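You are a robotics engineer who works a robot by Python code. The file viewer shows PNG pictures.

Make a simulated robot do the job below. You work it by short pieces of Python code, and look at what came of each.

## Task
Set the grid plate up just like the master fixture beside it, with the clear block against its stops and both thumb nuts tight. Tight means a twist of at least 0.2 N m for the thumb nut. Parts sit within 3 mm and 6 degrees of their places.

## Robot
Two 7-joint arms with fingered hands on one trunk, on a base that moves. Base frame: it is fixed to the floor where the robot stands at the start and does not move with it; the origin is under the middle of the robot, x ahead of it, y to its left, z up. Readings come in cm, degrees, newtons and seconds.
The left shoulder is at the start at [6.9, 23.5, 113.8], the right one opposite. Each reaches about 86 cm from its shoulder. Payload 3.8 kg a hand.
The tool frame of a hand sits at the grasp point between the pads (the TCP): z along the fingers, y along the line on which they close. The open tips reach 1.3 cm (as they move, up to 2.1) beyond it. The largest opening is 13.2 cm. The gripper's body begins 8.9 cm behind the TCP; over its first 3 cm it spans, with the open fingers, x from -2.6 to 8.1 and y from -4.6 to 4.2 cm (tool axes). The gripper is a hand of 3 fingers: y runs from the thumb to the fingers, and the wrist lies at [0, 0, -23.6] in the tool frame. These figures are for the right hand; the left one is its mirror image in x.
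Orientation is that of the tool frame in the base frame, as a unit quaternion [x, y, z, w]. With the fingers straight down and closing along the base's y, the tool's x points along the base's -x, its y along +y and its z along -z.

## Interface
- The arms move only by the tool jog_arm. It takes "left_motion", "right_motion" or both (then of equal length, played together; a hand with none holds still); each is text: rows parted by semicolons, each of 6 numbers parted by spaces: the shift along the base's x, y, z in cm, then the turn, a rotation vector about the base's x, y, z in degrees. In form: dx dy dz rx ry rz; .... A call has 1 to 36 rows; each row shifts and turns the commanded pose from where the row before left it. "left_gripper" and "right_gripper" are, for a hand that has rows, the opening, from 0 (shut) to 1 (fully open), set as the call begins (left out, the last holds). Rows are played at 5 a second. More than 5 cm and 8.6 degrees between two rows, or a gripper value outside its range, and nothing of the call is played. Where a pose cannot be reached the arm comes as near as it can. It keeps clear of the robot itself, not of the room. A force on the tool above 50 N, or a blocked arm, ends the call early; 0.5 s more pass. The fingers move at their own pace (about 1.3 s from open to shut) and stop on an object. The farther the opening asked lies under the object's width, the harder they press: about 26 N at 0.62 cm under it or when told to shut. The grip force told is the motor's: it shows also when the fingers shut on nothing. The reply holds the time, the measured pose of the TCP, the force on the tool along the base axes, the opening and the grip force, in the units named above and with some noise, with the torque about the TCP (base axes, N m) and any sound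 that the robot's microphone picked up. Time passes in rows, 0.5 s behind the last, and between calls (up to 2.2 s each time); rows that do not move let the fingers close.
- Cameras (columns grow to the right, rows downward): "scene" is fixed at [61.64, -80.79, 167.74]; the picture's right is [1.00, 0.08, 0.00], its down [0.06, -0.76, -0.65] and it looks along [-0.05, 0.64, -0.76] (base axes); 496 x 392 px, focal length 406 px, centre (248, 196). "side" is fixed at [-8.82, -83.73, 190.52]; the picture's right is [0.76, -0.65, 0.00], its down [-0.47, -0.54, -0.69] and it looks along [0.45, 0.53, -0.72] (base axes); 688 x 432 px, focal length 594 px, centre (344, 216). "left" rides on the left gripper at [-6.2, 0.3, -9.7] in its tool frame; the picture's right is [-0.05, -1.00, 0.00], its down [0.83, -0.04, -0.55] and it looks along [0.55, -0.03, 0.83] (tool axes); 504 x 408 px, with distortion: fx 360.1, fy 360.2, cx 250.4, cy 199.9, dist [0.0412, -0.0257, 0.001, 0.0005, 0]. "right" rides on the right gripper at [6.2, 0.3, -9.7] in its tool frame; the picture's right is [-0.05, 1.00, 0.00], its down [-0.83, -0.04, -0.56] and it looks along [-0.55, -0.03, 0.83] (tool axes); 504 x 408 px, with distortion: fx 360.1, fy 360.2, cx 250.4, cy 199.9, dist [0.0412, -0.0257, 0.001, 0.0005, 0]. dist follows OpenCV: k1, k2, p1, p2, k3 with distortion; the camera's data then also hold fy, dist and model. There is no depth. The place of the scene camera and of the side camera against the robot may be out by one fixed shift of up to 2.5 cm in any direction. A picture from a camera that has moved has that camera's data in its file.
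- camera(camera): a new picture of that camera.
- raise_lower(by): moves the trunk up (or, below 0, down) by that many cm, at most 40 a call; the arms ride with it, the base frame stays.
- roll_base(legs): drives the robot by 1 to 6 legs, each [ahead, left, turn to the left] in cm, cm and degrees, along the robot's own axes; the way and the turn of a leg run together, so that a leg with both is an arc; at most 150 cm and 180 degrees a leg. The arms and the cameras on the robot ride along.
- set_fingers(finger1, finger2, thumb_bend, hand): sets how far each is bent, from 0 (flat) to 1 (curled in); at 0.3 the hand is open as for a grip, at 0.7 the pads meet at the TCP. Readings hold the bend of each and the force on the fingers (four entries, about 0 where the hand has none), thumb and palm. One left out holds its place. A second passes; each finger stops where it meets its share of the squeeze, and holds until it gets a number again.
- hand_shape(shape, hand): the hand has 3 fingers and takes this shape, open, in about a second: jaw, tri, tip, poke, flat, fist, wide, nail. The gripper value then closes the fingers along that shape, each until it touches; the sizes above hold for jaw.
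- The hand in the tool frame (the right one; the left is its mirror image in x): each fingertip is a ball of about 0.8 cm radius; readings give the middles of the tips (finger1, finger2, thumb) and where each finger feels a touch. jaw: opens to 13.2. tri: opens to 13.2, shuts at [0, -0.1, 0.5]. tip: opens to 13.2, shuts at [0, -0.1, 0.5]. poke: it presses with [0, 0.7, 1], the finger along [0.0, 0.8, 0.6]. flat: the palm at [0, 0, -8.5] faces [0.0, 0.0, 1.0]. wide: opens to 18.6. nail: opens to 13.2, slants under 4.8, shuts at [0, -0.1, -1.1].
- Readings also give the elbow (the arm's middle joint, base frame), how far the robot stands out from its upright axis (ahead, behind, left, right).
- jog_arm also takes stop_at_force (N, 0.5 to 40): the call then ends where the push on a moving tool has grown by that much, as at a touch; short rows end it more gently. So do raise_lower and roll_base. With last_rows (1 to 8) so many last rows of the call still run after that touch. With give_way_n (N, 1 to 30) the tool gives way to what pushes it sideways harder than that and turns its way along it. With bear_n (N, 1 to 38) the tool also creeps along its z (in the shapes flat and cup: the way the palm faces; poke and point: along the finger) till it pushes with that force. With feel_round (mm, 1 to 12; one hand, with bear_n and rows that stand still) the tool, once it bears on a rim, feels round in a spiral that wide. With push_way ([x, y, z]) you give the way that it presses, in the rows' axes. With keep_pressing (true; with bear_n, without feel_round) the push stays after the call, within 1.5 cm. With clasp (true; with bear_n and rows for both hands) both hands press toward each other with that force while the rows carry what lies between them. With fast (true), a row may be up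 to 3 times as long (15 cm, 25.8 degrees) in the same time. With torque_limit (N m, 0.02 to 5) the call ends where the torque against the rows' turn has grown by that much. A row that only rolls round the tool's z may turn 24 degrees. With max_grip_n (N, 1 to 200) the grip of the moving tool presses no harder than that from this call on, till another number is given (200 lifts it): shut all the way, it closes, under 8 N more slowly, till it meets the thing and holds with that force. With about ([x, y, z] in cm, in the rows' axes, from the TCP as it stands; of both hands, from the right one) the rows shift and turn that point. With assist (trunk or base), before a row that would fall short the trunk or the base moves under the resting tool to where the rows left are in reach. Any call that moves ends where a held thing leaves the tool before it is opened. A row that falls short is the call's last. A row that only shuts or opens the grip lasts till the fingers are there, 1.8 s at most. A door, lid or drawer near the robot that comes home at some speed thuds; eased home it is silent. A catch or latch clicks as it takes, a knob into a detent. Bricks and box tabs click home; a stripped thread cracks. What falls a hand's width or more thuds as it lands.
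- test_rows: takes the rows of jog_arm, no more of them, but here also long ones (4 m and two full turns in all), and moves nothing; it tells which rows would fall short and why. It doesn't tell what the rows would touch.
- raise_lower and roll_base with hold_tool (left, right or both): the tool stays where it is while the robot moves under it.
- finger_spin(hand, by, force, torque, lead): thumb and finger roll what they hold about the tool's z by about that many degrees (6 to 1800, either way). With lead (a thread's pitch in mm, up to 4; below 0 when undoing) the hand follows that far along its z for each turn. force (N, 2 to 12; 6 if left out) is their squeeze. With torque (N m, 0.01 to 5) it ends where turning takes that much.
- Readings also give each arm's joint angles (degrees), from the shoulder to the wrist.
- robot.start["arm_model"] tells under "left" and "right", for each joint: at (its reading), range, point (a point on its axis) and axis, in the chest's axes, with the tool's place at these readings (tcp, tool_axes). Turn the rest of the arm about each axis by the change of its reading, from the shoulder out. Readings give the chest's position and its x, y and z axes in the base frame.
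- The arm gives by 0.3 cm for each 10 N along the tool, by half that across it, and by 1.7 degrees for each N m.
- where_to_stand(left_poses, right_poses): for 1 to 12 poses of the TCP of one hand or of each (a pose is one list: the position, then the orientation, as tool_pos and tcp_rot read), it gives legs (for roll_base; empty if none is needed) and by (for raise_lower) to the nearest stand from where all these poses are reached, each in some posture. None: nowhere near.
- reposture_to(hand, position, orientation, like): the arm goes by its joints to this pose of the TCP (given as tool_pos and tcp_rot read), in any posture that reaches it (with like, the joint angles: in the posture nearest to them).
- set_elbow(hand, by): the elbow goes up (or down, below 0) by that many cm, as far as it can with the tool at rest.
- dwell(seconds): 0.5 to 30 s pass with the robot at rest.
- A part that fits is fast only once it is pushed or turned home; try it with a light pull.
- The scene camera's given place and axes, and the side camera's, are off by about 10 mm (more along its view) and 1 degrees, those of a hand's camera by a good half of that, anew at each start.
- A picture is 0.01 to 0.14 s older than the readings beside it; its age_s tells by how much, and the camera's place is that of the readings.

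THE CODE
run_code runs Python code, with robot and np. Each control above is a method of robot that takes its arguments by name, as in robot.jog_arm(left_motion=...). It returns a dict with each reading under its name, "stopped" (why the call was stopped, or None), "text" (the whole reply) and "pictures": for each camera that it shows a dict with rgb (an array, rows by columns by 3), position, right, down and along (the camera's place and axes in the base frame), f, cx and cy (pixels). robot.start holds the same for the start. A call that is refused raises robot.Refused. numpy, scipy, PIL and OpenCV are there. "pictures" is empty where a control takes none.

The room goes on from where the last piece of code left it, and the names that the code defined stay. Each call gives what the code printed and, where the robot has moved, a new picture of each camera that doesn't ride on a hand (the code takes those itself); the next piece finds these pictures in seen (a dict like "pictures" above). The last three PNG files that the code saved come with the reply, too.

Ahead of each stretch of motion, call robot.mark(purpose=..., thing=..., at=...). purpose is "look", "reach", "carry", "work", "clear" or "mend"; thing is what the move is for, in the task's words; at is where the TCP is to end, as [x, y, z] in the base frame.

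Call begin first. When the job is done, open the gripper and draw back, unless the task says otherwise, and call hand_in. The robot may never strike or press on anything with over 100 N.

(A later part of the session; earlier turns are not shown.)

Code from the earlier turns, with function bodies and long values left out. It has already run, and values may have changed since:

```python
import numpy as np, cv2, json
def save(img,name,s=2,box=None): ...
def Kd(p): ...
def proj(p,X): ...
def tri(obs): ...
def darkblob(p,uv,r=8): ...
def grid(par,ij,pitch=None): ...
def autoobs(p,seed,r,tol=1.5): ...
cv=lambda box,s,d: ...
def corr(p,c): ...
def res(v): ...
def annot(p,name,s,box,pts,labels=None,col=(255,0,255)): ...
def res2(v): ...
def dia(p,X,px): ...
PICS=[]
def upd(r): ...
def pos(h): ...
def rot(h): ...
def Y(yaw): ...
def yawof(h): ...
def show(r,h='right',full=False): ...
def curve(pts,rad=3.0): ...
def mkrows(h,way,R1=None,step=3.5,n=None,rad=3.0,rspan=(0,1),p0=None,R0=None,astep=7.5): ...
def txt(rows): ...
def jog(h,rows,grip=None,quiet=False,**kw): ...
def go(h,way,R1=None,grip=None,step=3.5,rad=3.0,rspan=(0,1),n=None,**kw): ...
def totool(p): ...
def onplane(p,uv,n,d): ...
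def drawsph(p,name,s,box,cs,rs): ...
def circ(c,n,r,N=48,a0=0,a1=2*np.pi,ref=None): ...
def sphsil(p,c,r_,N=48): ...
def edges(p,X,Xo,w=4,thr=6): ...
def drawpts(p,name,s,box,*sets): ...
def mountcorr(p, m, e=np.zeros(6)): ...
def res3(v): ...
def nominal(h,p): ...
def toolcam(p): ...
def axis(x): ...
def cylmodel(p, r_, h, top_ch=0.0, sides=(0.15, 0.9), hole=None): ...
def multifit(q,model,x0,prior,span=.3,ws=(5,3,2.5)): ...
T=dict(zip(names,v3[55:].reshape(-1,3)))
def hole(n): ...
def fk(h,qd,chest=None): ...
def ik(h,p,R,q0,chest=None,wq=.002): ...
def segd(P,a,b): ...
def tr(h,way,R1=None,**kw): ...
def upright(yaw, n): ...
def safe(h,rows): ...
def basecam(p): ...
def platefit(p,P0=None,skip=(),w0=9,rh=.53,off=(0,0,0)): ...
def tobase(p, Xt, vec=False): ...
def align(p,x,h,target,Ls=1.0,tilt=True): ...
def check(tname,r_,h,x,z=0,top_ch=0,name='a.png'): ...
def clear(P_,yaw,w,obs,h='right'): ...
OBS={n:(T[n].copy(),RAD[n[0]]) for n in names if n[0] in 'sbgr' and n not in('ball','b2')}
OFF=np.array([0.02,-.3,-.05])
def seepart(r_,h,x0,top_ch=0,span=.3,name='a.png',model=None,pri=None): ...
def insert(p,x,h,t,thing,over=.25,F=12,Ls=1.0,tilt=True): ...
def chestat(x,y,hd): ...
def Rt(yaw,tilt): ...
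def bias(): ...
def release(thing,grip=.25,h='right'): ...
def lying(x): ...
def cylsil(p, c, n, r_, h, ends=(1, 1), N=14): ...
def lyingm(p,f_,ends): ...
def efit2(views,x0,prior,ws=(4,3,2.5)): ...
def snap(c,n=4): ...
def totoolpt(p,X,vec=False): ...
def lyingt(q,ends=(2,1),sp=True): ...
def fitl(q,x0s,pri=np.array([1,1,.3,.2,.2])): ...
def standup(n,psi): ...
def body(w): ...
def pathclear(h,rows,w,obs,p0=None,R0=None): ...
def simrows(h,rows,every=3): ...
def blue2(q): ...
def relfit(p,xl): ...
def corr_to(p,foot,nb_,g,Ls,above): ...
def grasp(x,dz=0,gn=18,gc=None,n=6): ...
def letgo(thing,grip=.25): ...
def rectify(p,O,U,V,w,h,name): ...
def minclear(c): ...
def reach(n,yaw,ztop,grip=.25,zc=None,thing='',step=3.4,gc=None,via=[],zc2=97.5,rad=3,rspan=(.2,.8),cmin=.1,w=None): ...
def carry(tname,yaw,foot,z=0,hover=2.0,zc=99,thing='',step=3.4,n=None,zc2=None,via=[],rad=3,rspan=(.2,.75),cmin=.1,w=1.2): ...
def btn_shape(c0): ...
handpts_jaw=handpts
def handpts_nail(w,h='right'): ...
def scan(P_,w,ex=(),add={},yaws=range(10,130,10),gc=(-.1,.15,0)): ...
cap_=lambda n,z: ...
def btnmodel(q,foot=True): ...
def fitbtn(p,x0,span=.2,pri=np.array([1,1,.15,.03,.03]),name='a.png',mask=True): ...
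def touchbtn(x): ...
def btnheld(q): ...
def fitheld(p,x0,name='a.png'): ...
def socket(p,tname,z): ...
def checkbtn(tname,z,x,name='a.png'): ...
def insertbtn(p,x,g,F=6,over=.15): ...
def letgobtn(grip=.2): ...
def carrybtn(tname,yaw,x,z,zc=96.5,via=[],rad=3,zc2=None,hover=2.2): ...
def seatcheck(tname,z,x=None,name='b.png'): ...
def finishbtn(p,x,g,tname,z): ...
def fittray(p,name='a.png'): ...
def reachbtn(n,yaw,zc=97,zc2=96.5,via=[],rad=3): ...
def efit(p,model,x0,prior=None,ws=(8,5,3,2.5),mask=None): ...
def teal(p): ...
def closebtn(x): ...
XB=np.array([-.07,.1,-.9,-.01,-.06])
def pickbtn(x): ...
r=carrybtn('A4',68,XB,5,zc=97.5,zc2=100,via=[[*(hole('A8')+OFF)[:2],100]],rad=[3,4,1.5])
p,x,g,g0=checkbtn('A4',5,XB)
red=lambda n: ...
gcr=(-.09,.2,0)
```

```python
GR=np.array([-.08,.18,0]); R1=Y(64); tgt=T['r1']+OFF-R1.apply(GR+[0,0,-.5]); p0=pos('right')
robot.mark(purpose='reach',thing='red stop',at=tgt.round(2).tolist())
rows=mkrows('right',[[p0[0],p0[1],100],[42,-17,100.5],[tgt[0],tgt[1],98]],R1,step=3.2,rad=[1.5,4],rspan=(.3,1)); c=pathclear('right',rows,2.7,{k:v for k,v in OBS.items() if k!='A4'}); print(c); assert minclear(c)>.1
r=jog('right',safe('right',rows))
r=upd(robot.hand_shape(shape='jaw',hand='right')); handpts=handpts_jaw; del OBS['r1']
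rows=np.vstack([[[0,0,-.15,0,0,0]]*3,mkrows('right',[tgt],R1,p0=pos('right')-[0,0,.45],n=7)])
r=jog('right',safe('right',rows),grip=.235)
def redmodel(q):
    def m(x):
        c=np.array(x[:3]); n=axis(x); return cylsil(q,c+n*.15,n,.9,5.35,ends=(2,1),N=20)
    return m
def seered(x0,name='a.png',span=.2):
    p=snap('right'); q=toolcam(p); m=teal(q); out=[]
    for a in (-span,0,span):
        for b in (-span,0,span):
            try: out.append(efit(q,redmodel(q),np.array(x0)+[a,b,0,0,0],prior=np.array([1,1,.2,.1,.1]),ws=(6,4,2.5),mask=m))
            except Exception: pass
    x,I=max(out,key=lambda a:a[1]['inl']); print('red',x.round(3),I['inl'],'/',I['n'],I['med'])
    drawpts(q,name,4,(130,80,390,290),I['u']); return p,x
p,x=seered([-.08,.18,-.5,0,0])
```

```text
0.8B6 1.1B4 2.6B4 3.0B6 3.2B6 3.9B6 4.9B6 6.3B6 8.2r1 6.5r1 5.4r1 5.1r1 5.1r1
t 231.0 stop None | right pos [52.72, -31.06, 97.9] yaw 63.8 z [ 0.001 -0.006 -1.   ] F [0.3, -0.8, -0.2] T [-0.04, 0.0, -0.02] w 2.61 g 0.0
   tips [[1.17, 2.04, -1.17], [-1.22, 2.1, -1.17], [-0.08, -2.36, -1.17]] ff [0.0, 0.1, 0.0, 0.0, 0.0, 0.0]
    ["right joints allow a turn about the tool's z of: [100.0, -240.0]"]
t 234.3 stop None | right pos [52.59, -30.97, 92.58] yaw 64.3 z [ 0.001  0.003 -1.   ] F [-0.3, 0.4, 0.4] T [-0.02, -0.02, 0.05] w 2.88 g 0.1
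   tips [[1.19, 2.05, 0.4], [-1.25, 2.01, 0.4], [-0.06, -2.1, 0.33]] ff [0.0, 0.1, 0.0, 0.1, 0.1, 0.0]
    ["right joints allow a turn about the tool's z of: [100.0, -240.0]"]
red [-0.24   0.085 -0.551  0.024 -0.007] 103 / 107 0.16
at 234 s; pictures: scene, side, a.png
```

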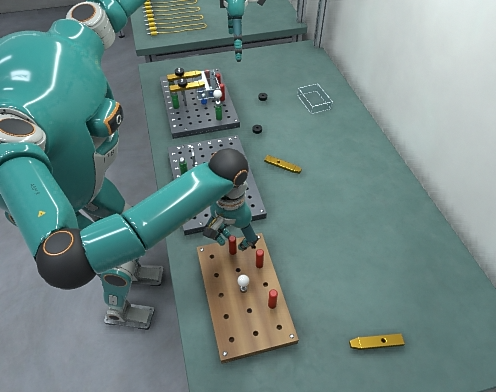

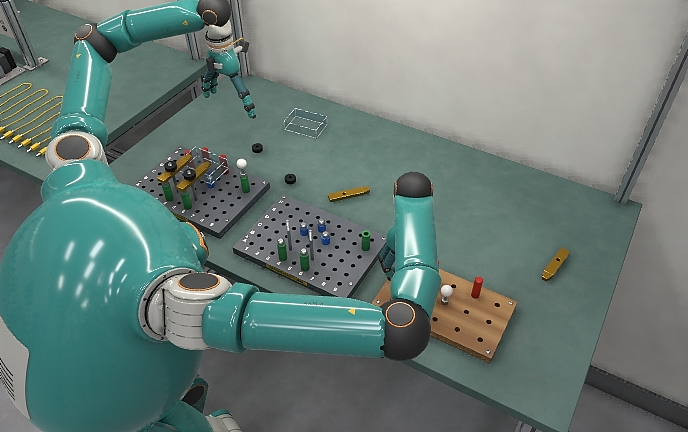

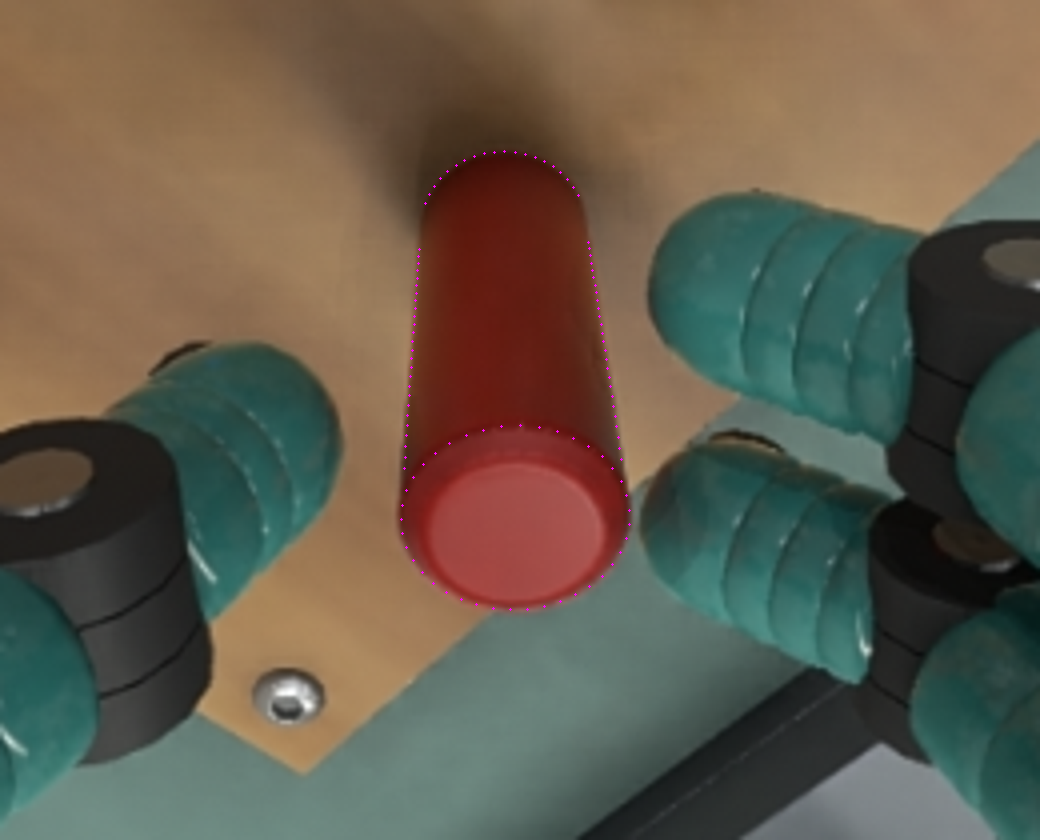

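```python
import inspect
print(list(OBS.keys())); print(T); print(x)
p=snap('right'); save(p['rgb'],'a.png',2)
```

```text
['r2', 'r4', 'ball', 'B4', 'B6', 'D6', 'E9', 'E5', 'D4', 'A6', 'A4']
{'s1': array([ 47.75577645, -32.24449026,  88.95      ]), 's2': array([ 49.40279702, -36.96438707,  88.95      ]), 's3': array([ 51.01906191, -41.64992644,  88.95      ]), 's4': array([ 52.71224546, -46.35482687,  88.95      ]), 's5': array([ 54.41545849, -51.07568777,  88.95      ]), 'r1': array([ 52.4330126 , -30.55190585,  93.20598997]), 'b2': array([ 54.13806184, -35.28643869,  89.77082362]), 'ball': array([ 55.79968143, -39.98344489,  91.88367794]), 'b4': array([ 57.45658974, -44.68716111,  89.70227642]), 'b5': array([ 59.13026594, -49.41133784,  89.70772249]), 'g1': array([ 57.18780163, -28.87664899,  92.72579469]), 'r2': array([ 58.84797456, -33.59253455,  93.1550142 ]), 'g3': array([ 60.52253456, -38.33111094,  92.74773057]), 'r4': array([ 62.1969586 , -43.01417284,  93.1760469 ]), 'g5': array([ 63.85927567, -47.763817  ,  92.743756  ]), 'c1': array([ 45.137186  , -30.61211551,  87.85709414]), 'c2': array([ 58.21666579, -25.97153444,  87.71817775]), 'c3': array([ 53.36820971, -53.99021128,  87.87060727])}
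[-0.24028081  0.08499314 -0.55081477  0.02408426 -0.0065034 ]
at 234 s; pictures: a.png
```

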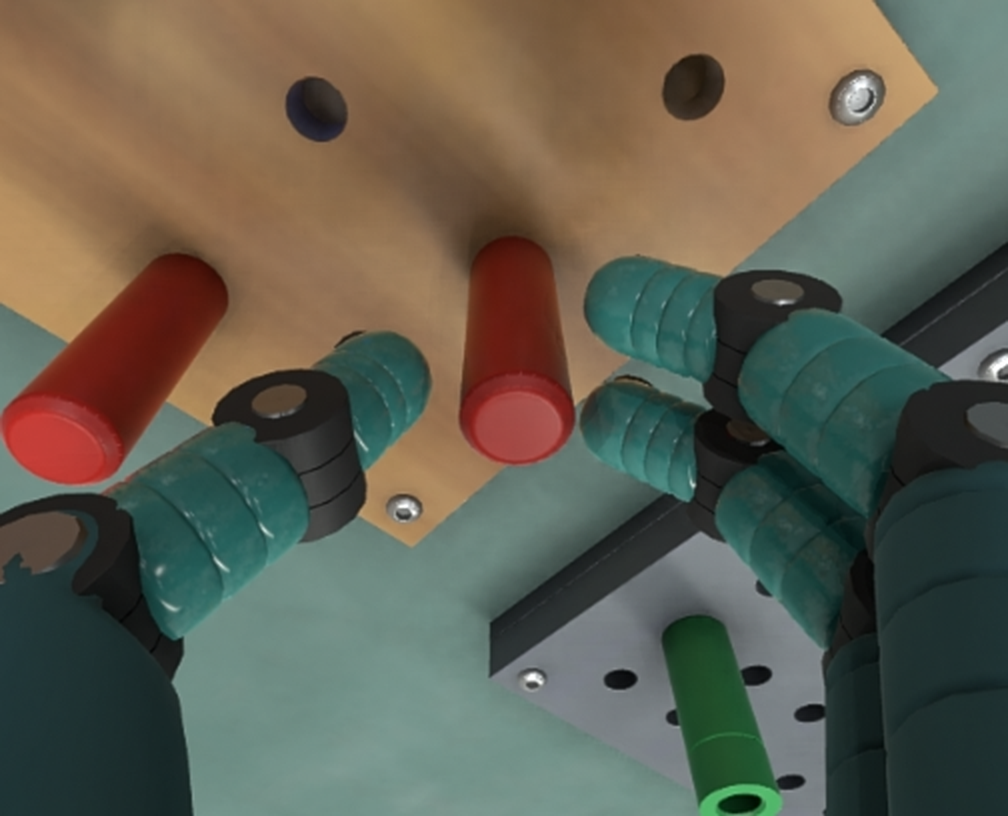

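```python
robot.mark(purpose='reach',thing='red stop',at=pos('right').round(2).tolist())
r=grasp(x,gc=GR)
p,x=seered([GR[0],GR[1],x[2],0,0])
```

```text
t 235.7 stop None | right pos [52.69, -30.82, 92.5] yaw 64.3 z [ 0.001  0.003 -1.   ] F [-0.6, 0.3, 0.1] T [0.0, 0.04, 0.02] w 0.96 g 18.1
   tips [[1.28, 1.08, 0.55], [-1.19, 1.04, 0.51], [0.05, -1.22, 0.31]] ff [7.9, 8.9, 0.0, 0.0, 14.7, 0.0]
    ['left_mean force: [-0.14, -0.01, -0.15]', 'right_mean force: [0.0, -0.04, -0.05]', 'right_touch: [[0.68, 0.77, 0.41], [-0.78, 0.66, 0.44], [-0.02, -0.65, 0.27]]', "right joints allow a turn about the tool's z of: [100.0, -240.0]"]
red [-0.117  0.268 -0.664  0.027 -0.045] 68 / 74 0.16
at 236 s; pictures: scene, side, a.png
```

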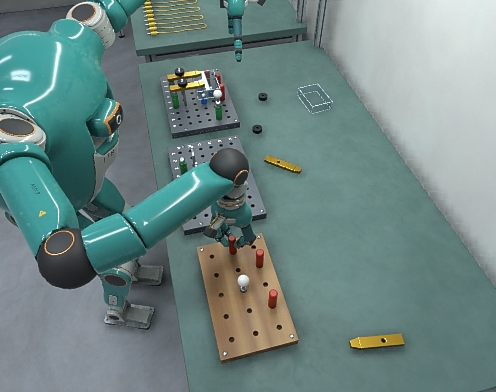

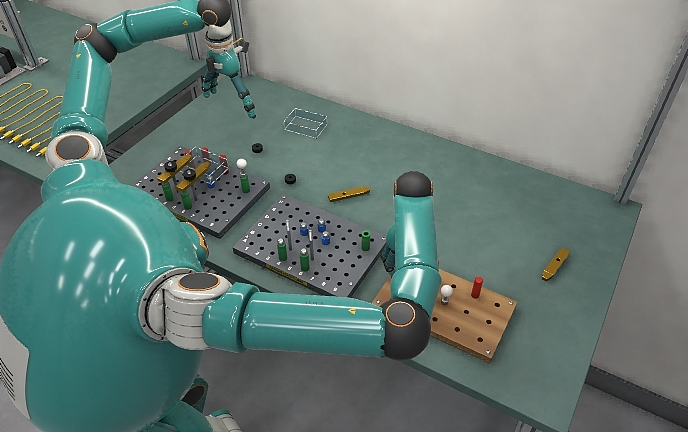

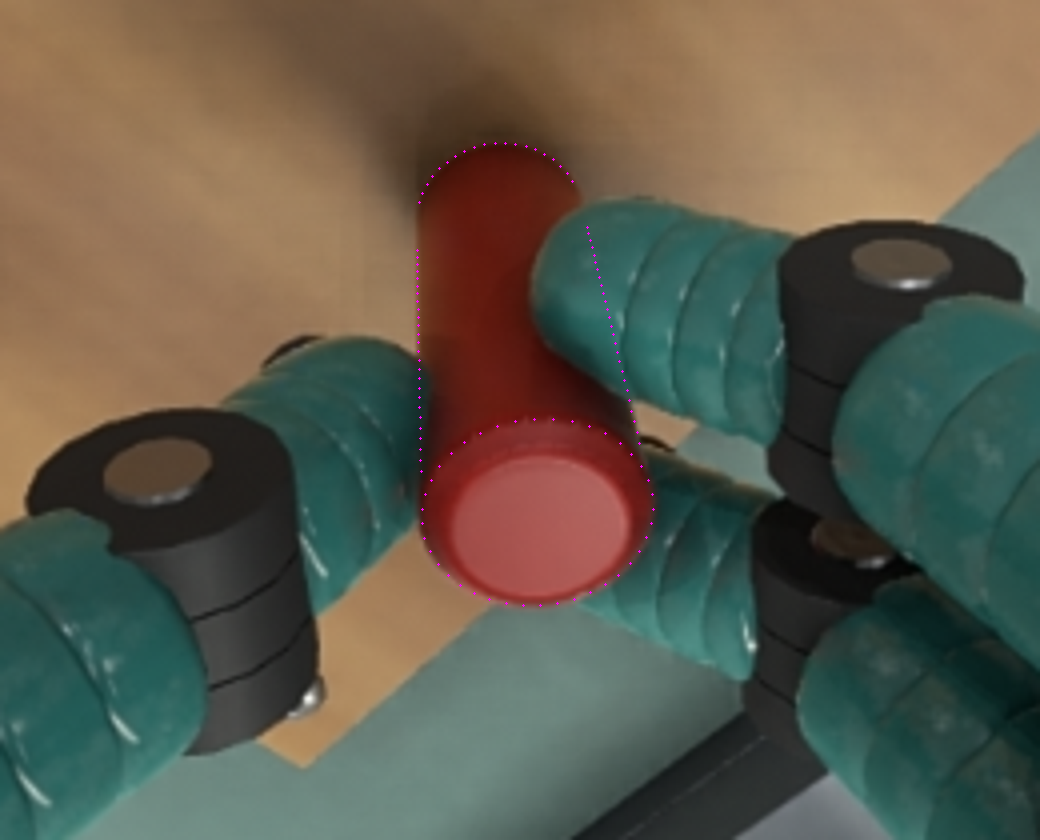

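```python
foot=x[:3]+axis(x)*5.5; print(foot, hole('F6'), hole('E9'))
r=carry('F6',62,foot,hover=2.2,zc=101.3,zc2=99.5,thing='red stop',w=1.0)
def checkred(tname,x):
    p,x=seered(x,span=.12)
    f_,n_,J=platefit(p); t=f_([hole(tname)])[0]
    ft=tobase(p,x[:3]+axis(x)*5.5)
    print('plate',J['x'].round(3),J['nh'],J['med']); print('foot-target',(ft-t).round(3),'axis',(tobase(p,axis(x),True)+n_).round(3))
    q=toolcam(p); U=proj(q,np.vstack([a[0] for a in redmodel(q)(x)]))
    drawpts(q,'a.png',2.4,(0,0,504,408),U,J['u'],proj(p,[t]))
    return p,x,t,n_
p,x,t,n_=checkred('F6',x)
```

```text
[0.0295085  0.02024991 4.82892331] [53.06285756 -8.09499025 87.92835157] [ 53.22491444 -17.58043898  87.92835157]
2.7r2 3.3r2 4.4r2 6.7r2 8.8r2 7.9E9 6.4E9 6.1E9 5.9E9 7.0E9 6.3E5 4.3E5 3.4E5
t 238.8 stop None | right pos [53.03, -8.35, 95.16] yaw 61.8 z [-0.003  0.001 -1.   ] F [-0.1, 0.0, -1.4] T [-0.02, -0.03, 0.02] w 0.94 g 17.6
   tips [[1.28, 1.08, 0.55], [-1.13, 1.09, 0.48], [0.05, -1.22, 0.31]] ff [8.3, 9.7, 0.0, 0.0, 15.5, 0.0]
    ['right_touch: [[0.72, 0.76, 0.5], [-0.83, 0.67, 0.5], [-0.03, -0.59, 0.29]]', "right joints allow a turn about the tool's z of: [70.0, -270.0]"]
red [-0.121  0.292 -0.634  0.03  -0.047] 60 / 65 0.25
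plate [ 0.03  -0.33   0.127 -0.    -0.    -0.002  0.546] 4 0.06
foot-target [-0.197  0.115  2.267] axis [ 0.025 -0.043  0.001]
at 239 s; pictures: scene, side, a.png
```

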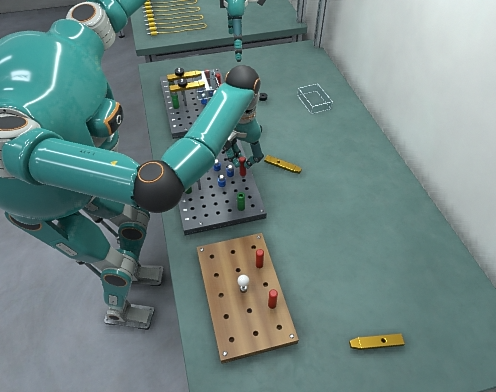

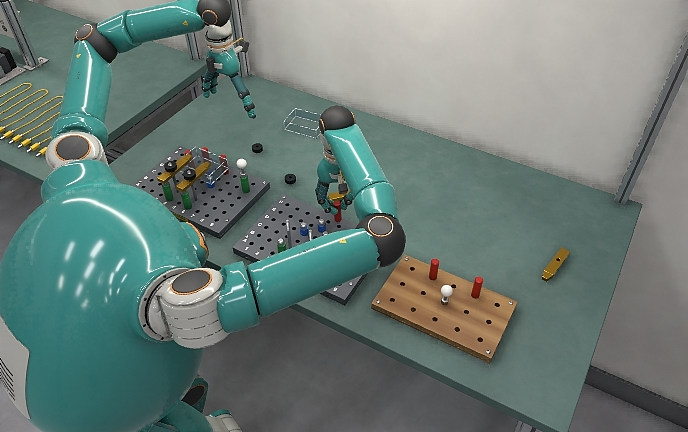

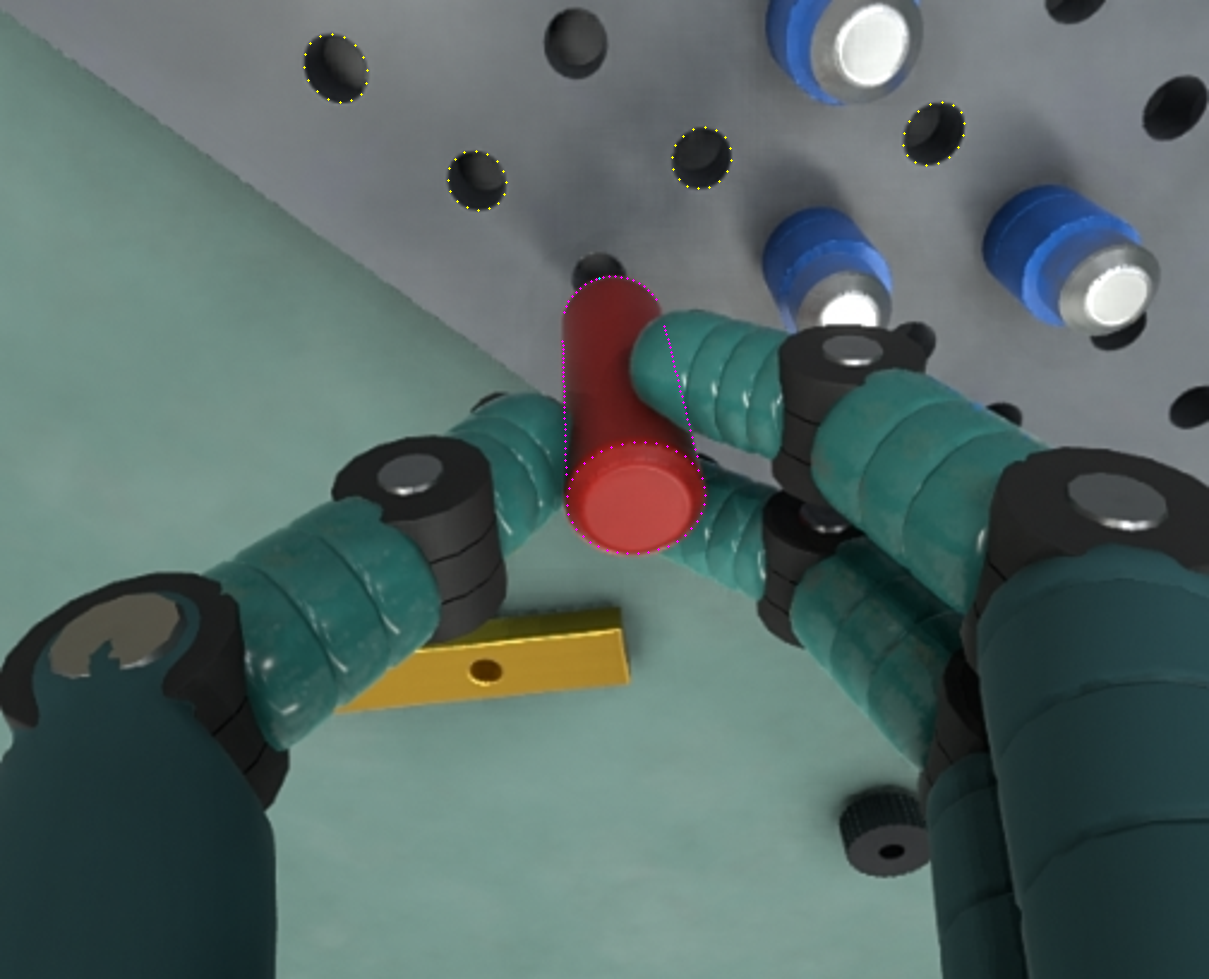

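```python
PICS['F6h']=p
r=insert(p,x,5.5,t+bias()*.5,'red stop',Ls=1.2)
p,x,t,n_=checkred('F6',x)
```

```text
Traceback (most recent call last):
  File "code93", line 1, in <module>
    PICS['F6h']=p
    ~~~~^^^^^^^
TypeError: list indices must be integers or slices, not str
at 239 s; pictures: none, as the robot has not moved
```

```python
PD={'F6h':p}
r=insert(p,x,5.5,t+bias()*.5,'red stop',Ls=1.2)
p,x,t,n_=checkred('F6',x)
```

```text
corr [ 0.33  -0.303 -2.274] [2.48 1.43 0.  ]
t 241.2 stop None | right pos [53.37, -8.66, 92.69] yaw 61.9 z [-0.028  0.044 -0.999] F [0.4, 0.0, -0.2] T [0.08, 0.03, -0.01] w 0.94 g 17.9
   tips [[1.28, 1.08, 0.55], [-1.27, 1.0, 0.53], [0.05, -1.22, 0.31]] ff [8.3, 10.5, 0.1, 0.0, 15.2, 0.0]
    ['right_touch: [[0.67, 0.75, 0.38], [-0.77, 0.72, 0.54], [0.01, -0.61, 0.34]]', "right joints allow a turn about the tool's z of: [70.0, -260.0]"]
red [-0.087  0.28  -0.648  0.009 -0.037] 62 / 67 0.11
plate [-0.137 -0.165 -0.039 -0.003  0.001 -0.001  0.545] 5 0.12
foot-target [ 0.025  0.03  -0.099] axis [0.002 0.025 0.   ]
at 241 s; pictures: scene, side, a.png
```

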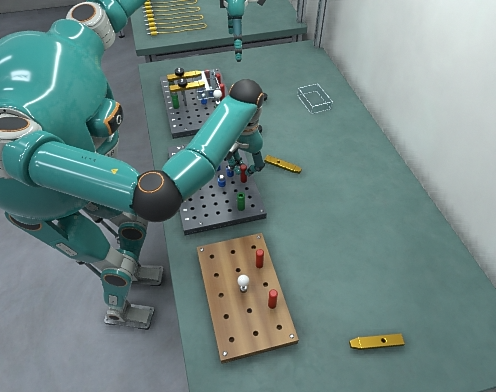

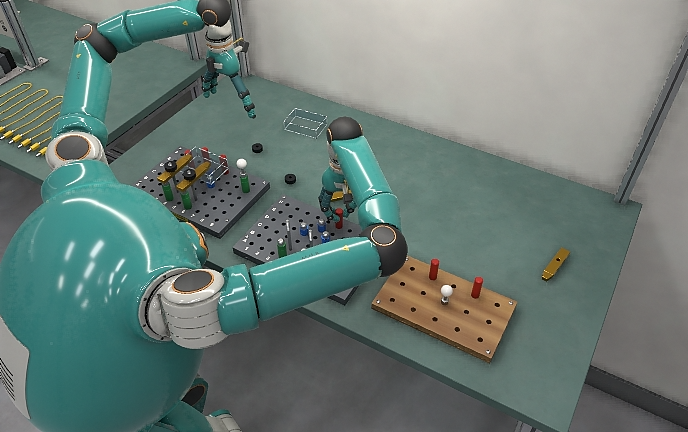

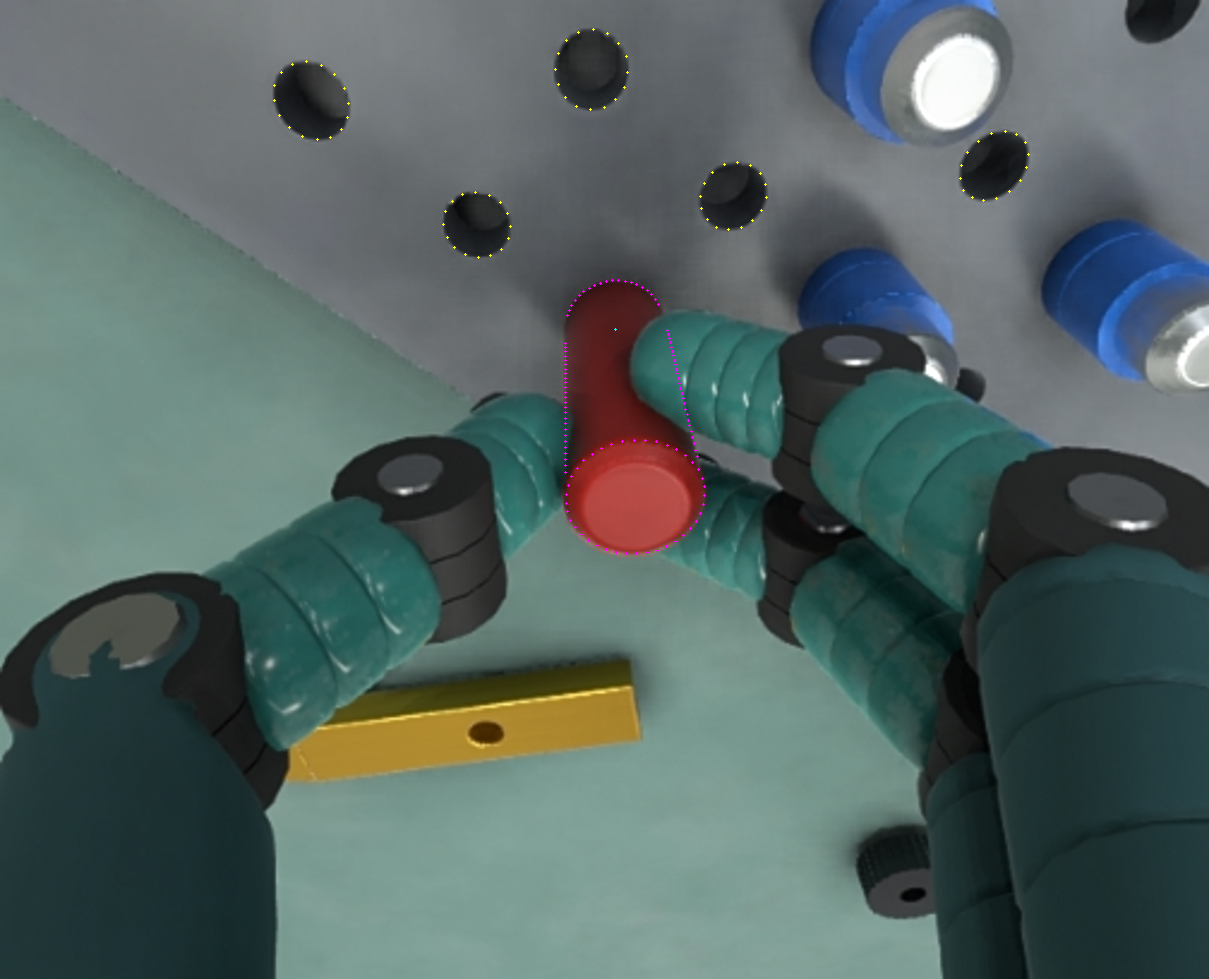

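```python
PD['F6s']=p
r=jog('right',[[0,0,-.15,0,0,0],[0,0,-.15,0,0,0]],stop_at_force=6)
print(r['right_contact_force'])
if r['right_contact_force'][2]>2.0:
    letgo('red stop',.23)
    p,x,t,n_=checkred('F6',x)
```

```text
t 242.7 stop stopped in row 2 (right hand): the force on the tool changed by as much as was asked; the commanded pose now lies on the row's line, as far along as the tool got | right pos [53.37, -8.71, 92.68] yaw 61.9 z [-0.028  0.044 -0.999] F [0.3, 1.5, 0.4] T [0.03, -0.01, -0.02] w 0.95 g 17.6
   tips [[1.23, 1.14, 0.37], [-1.27, 1.0, 0.53], [0.05, -1.22, 0.31]] ff [8.7, 11.7, 0.0, 0.0, 16.5, 0.0]
    ['right_touch: [[0.72, 0.83, 0.44], [-0.79, 0.72, 0.52], [-0.03, -0.61, 0.31]]', "right joints allow a turn about the tool's z of: [70.0, -260.0]", "stopped in row 2 (right hand): the force on the tool changed by as much as was asked; the commanded pose now lies on the row's line, as far along as the tool got"]
[0.3, 1.5, 0.4]
at 243 s; pictures: scene, side
```

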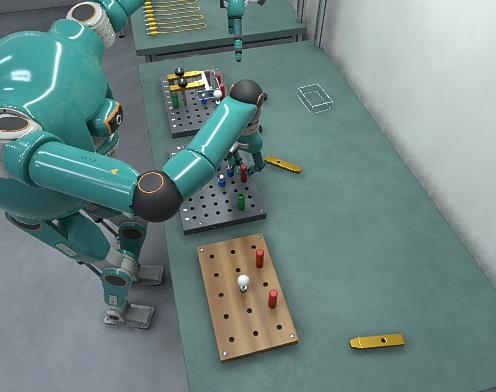

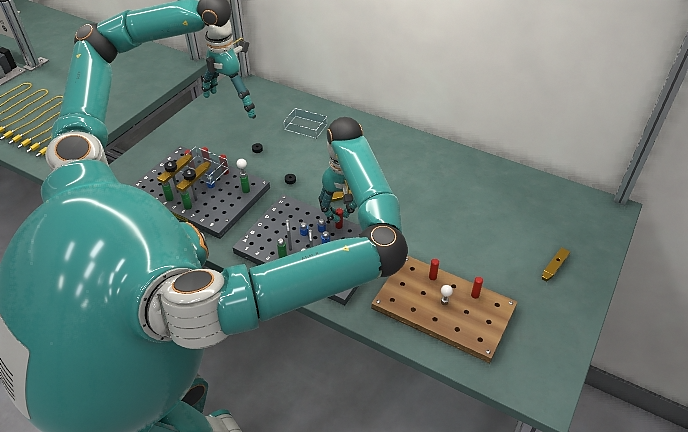

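```python
letgo('red stop',.23)
p,x,t,n_=checkred('F6',x)
```

```text
t 243.9 stop None | right pos [53.42, -8.69, 92.75] yaw 61.8 z [-0.027  0.042 -0.999] F [0.0, 0.5, -0.4] T [-0.01, -0.02, 0.01] w 3.19 g 0.0
   tips [[1.16, 2.34, 0.55], [-1.15, 2.32, 0.55], [-0.03, -2.4, 0.41]] ff [0.0, 0.0, 0.0, 0.0, 0.0, 0.1]
    ['left_mean force: [-0.24, 0.09, 0.0]', 'right_mean force: [-0.01, 0.52, 0.84]', "right joints allow a turn about the tool's z of: [70.0, -260.0]"]
red [-0.405  0.421 -0.669  0.044 -0.048] 106 / 111 0.12
plate [-0.022 -0.225  0.127 -0.004  0.    -0.002  0.546] 5 0.09
foot-target [ 0.024  0.05  -0.125] axis [-0.004 -0.013  0.   ]
at 244 s; pictures: scene, side, a.png
```

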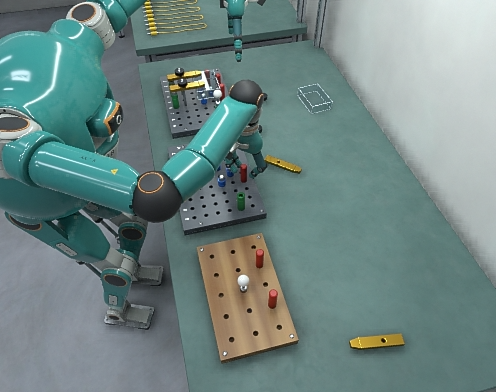

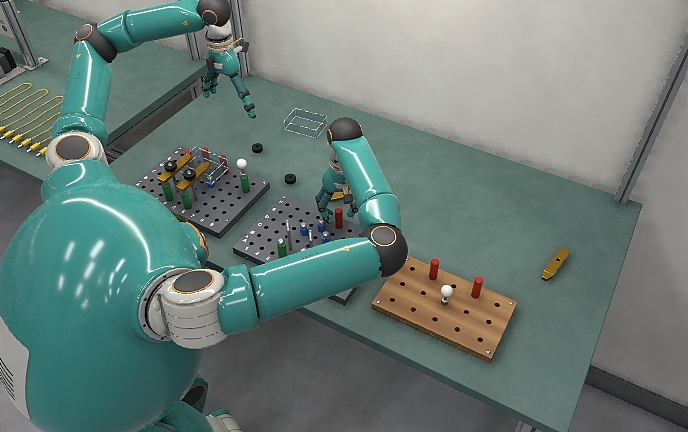

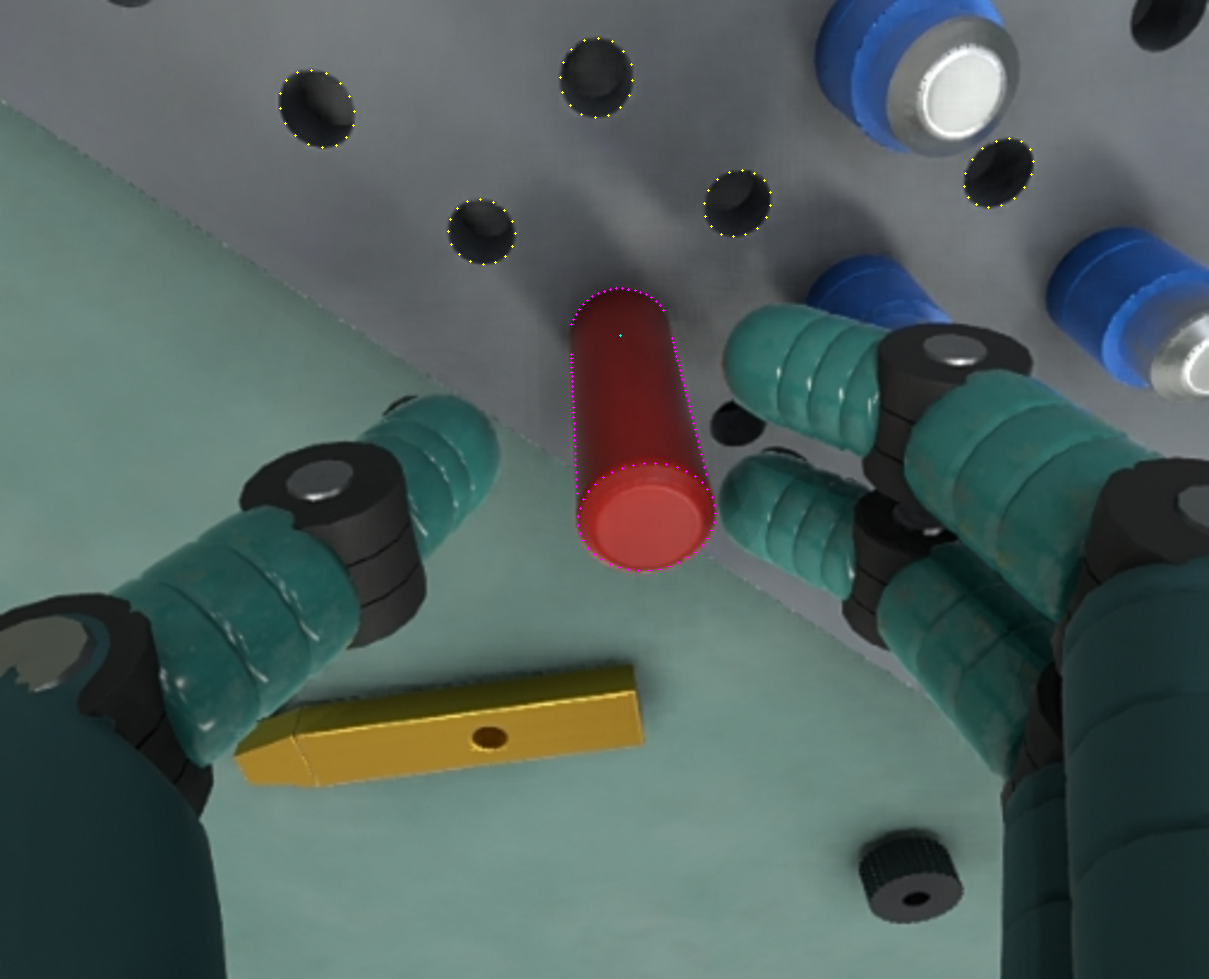

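```python
PD['F6o']=p
OBS.update(red('F6'))
r=reach('r2',62,-.6,grip=None,gc=GR,thing='red stop',zc=97.5,zc2=97.5,w=3.0)
del OBS['r2']
p,x=seered([GR[0],GR[1],-.6,0,0])
```

```text
0.2F6 1.6F6 3.0F6 3.7E9 3.3E9 3.5E9 5.3E9 7.9E9 7.7ball 4.7ball 3.9ball 3.2top
t 246.9 stop None | right pos [58.92, -34.31, 92.45] yaw 62.0 z [ 0.     0.007 -1.   ] F [0.1, -0.3, -1.4] T [-0.02, 0.03, 0.0] w 3.19 g 0.0
   tips [[1.16, 2.34, 0.55], [-1.15, 2.32, 0.55], [-0.03, -2.4, 0.41]] ff [0.0, 0.0, 0.1, 0.0, 0.0, 0.0]
    ["right joints allow a turn about the tool's z of: [110.0, -230.0]"]
red [-0.491  0.162 -0.717  0.031 -0.014] 99 / 102 0.2
at 247 s; pictures: scene, side, a.png
```

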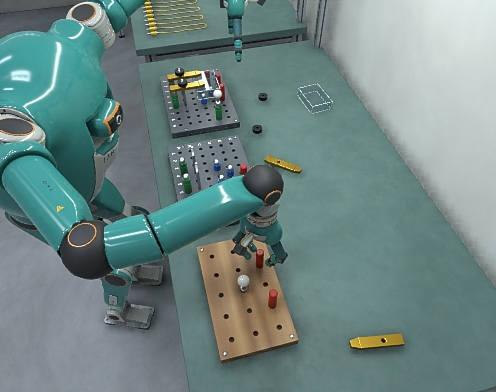

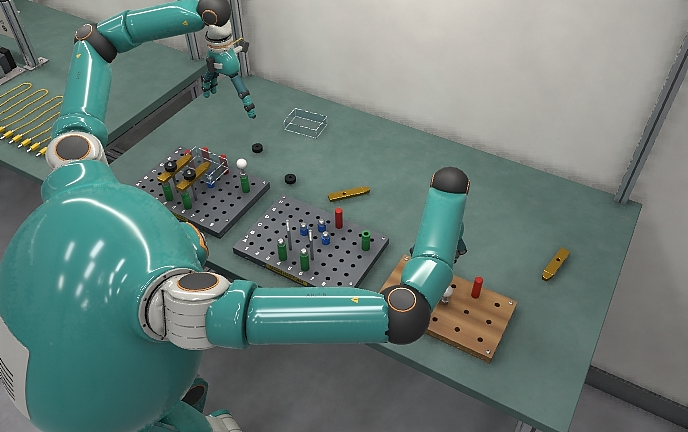

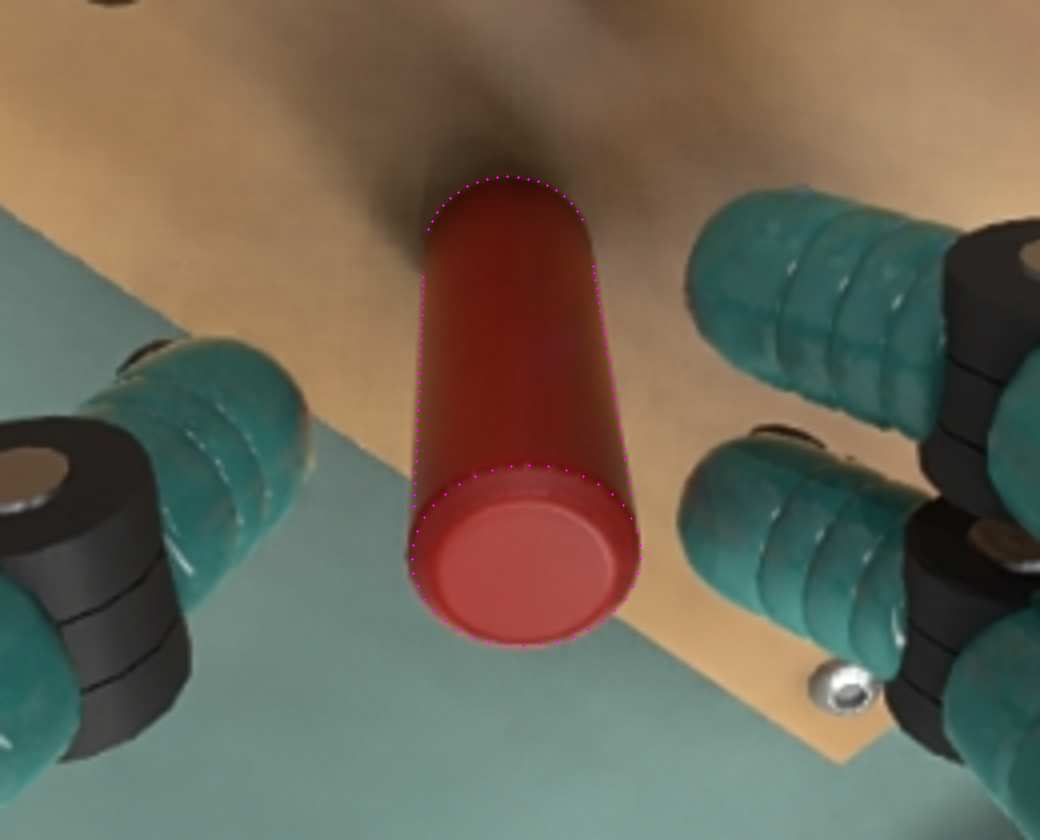

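```python
GR=[-.08,.25]
xm=x[:3]+axis(x)*2
r=grasp(xm,gc=GR)
p,x=seered([GR[0],GR[1],x[2],0,0])
ff=r['right_finger forces']
assert min(ff[0],ff[1])>3 and .7<r['right_gripper_width']<1.3
foot=x[:3]+axis(x)*5.5; print(foot)
r=carry('F4',62,foot,hover=2.2,zc=100.5,zc2=101,thing='red stop',w=1.0,via=[[57.5,-15,101]])
p,x,t,n_=checkred('F4',x)
```

```text
t 248.5 stop None | right pos [59.21, -33.93, 92.32] yaw 62.0 z [-0.005  0.009 -1.   ] F [0.1, -0.2, 1.0] T [0.01, 0.04, -0.02] w 1.09 g 18.0
   tips [[1.16, 1.33, 0.39], [-1.23, 0.81, 0.39], [-0.01, -1.16, 0.25]] ff [9.9, 6.7, 0.0, 0.1, 13.3, 0.0]
    ['left_mean force: [0.16, -0.1, -0.17]', 'right_mean force: [-0.19, 0.01, 0.22]', 'right_touch: [[0.75, 0.96, 0.36], [-0.56, 0.62, 0.46], [0.12, -0.63, 0.27]]', "right joints allow a turn about the tool's z of: [110.0, -230.0]"]
red [ 0.005  0.268 -0.829  0.023 -0.016] 71 / 73 0.17
[0.13068771 0.18164999 4.66933551]
3.5top 3.8ball 4.5ball 6.7ball 9.5ball 10.7E9 8.7E9 7.6E9 7.0E9 7.0E9 6.8F6 6.3F6 6.3F6 6.5F6 4.8F6 3.5F6 3.1F6
t 252.3 stop None | right pos [51.25, -2.58, 94.89] yaw 61.8 z [ 0.004  0.    -1.   ] F [1.0, -0.7, -0.4] T [0.0, 0.01, -0.02] w 0.93 g 17.8
   tips [[1.21, 1.33, 0.48], [-1.17, 0.79, 0.48], [-0.01, -1.16, 0.25]] ff [11.0, 7.1, 0.1, 0.1, 14.3, 0.1]
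    ['right_touch: [[0.86, 0.91, 0.49], [-0.58, 0.62, 0.42], [0.06, -0.53, 0.26]]', "right joints allow a turn about the tool's z of: [70.0, -270.0]"]
red [ 0.029  0.32  -0.848  0.035 -0.039] 62 / 66 0.2
plate [ 0.046 -0.259  0.179 -0.003  0.001 -0.     0.542] 6 0.1
foot-target [-0.105  0.017  2.259] axis [ 0.024 -0.041  0.001]
at 252 s; pictures: scene, side, a.png
```

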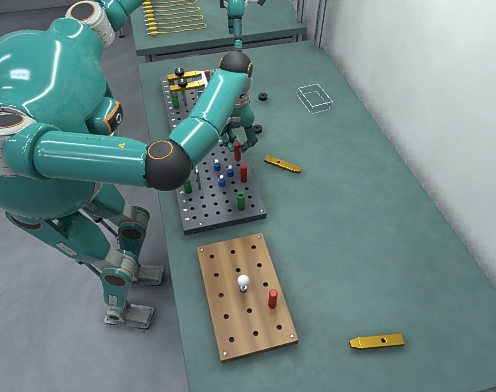

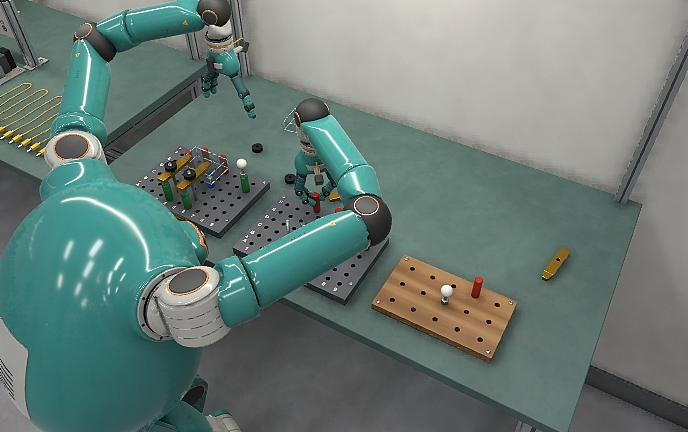

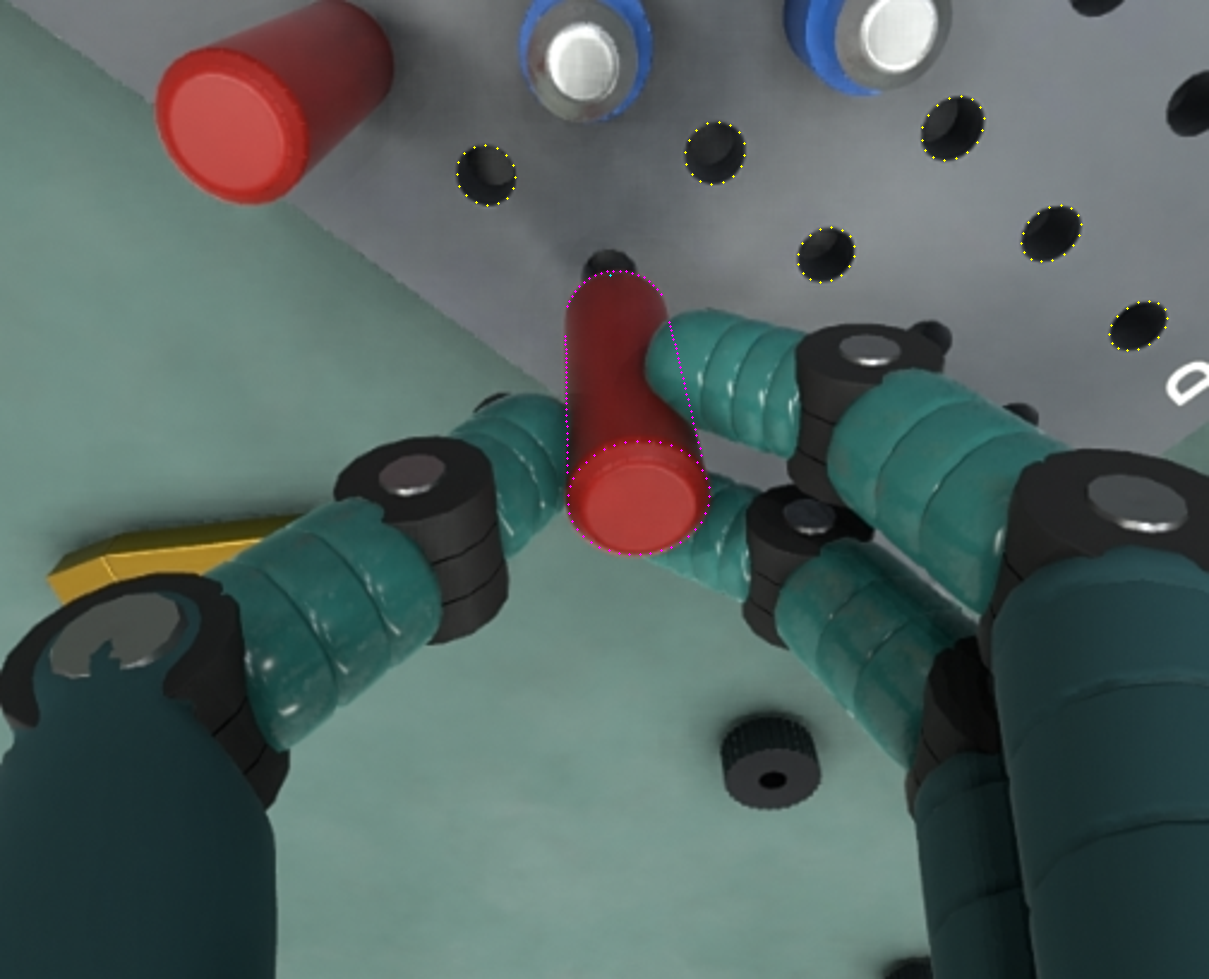

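```python
PD['F4h']=p
r=insert(p,x,5.5,t+bias()*.5,'red stop',Ls=1.2,over=.5,F=9)
p,x,t,n_=checkred('F4',x)
```

```text
corr [ 0.222 -0.198 -2.263] [2.5  1.29 0.  ]
t 254.5 stop stopped in row 8 (right hand): the force on the tool changed by as much as was asked; the commanded pose now lies on the row's line, as far along as the tool got | right pos [51.57, -3.0, 93.69] yaw 61.9 z [-0.016  0.042 -0.999] F [-0.1, -0.7, 0.9] T [0.04, 0.0, 0.0] w 0.93 g 17.9
   tips [[1.13, 1.32, 0.45], [-1.17, 0.79, 0.48], [-0.01, -1.16, 0.25]] ff [12.2, 7.3, 0.1, 0.1, 15.2, 0.0]
    ['right_touch: [[0.72, 0.9, 0.49], [-0.59, 0.61, 0.4], [0.1, -0.57, 0.24]]', "right joints allow a turn about the tool's z of: [70.0, -270.0]", "stopped in row 8 (right hand): the force on the tool changed by as much as was asked; the commanded pose now lies on the row's line, as far along as the tool got"]
red [-0.012  0.343 -0.845  0.046 -0.047] 55 / 65 0.12
plate [-0.042 -0.143  0.145 -0.004 -0.001 -0.002  0.542] 5 0.09
foot-target [ 0.152 -0.041  0.943] axis [ 0.005 -0.015  0.   ]
at 254 s; pictures: scene, side, a.png
```

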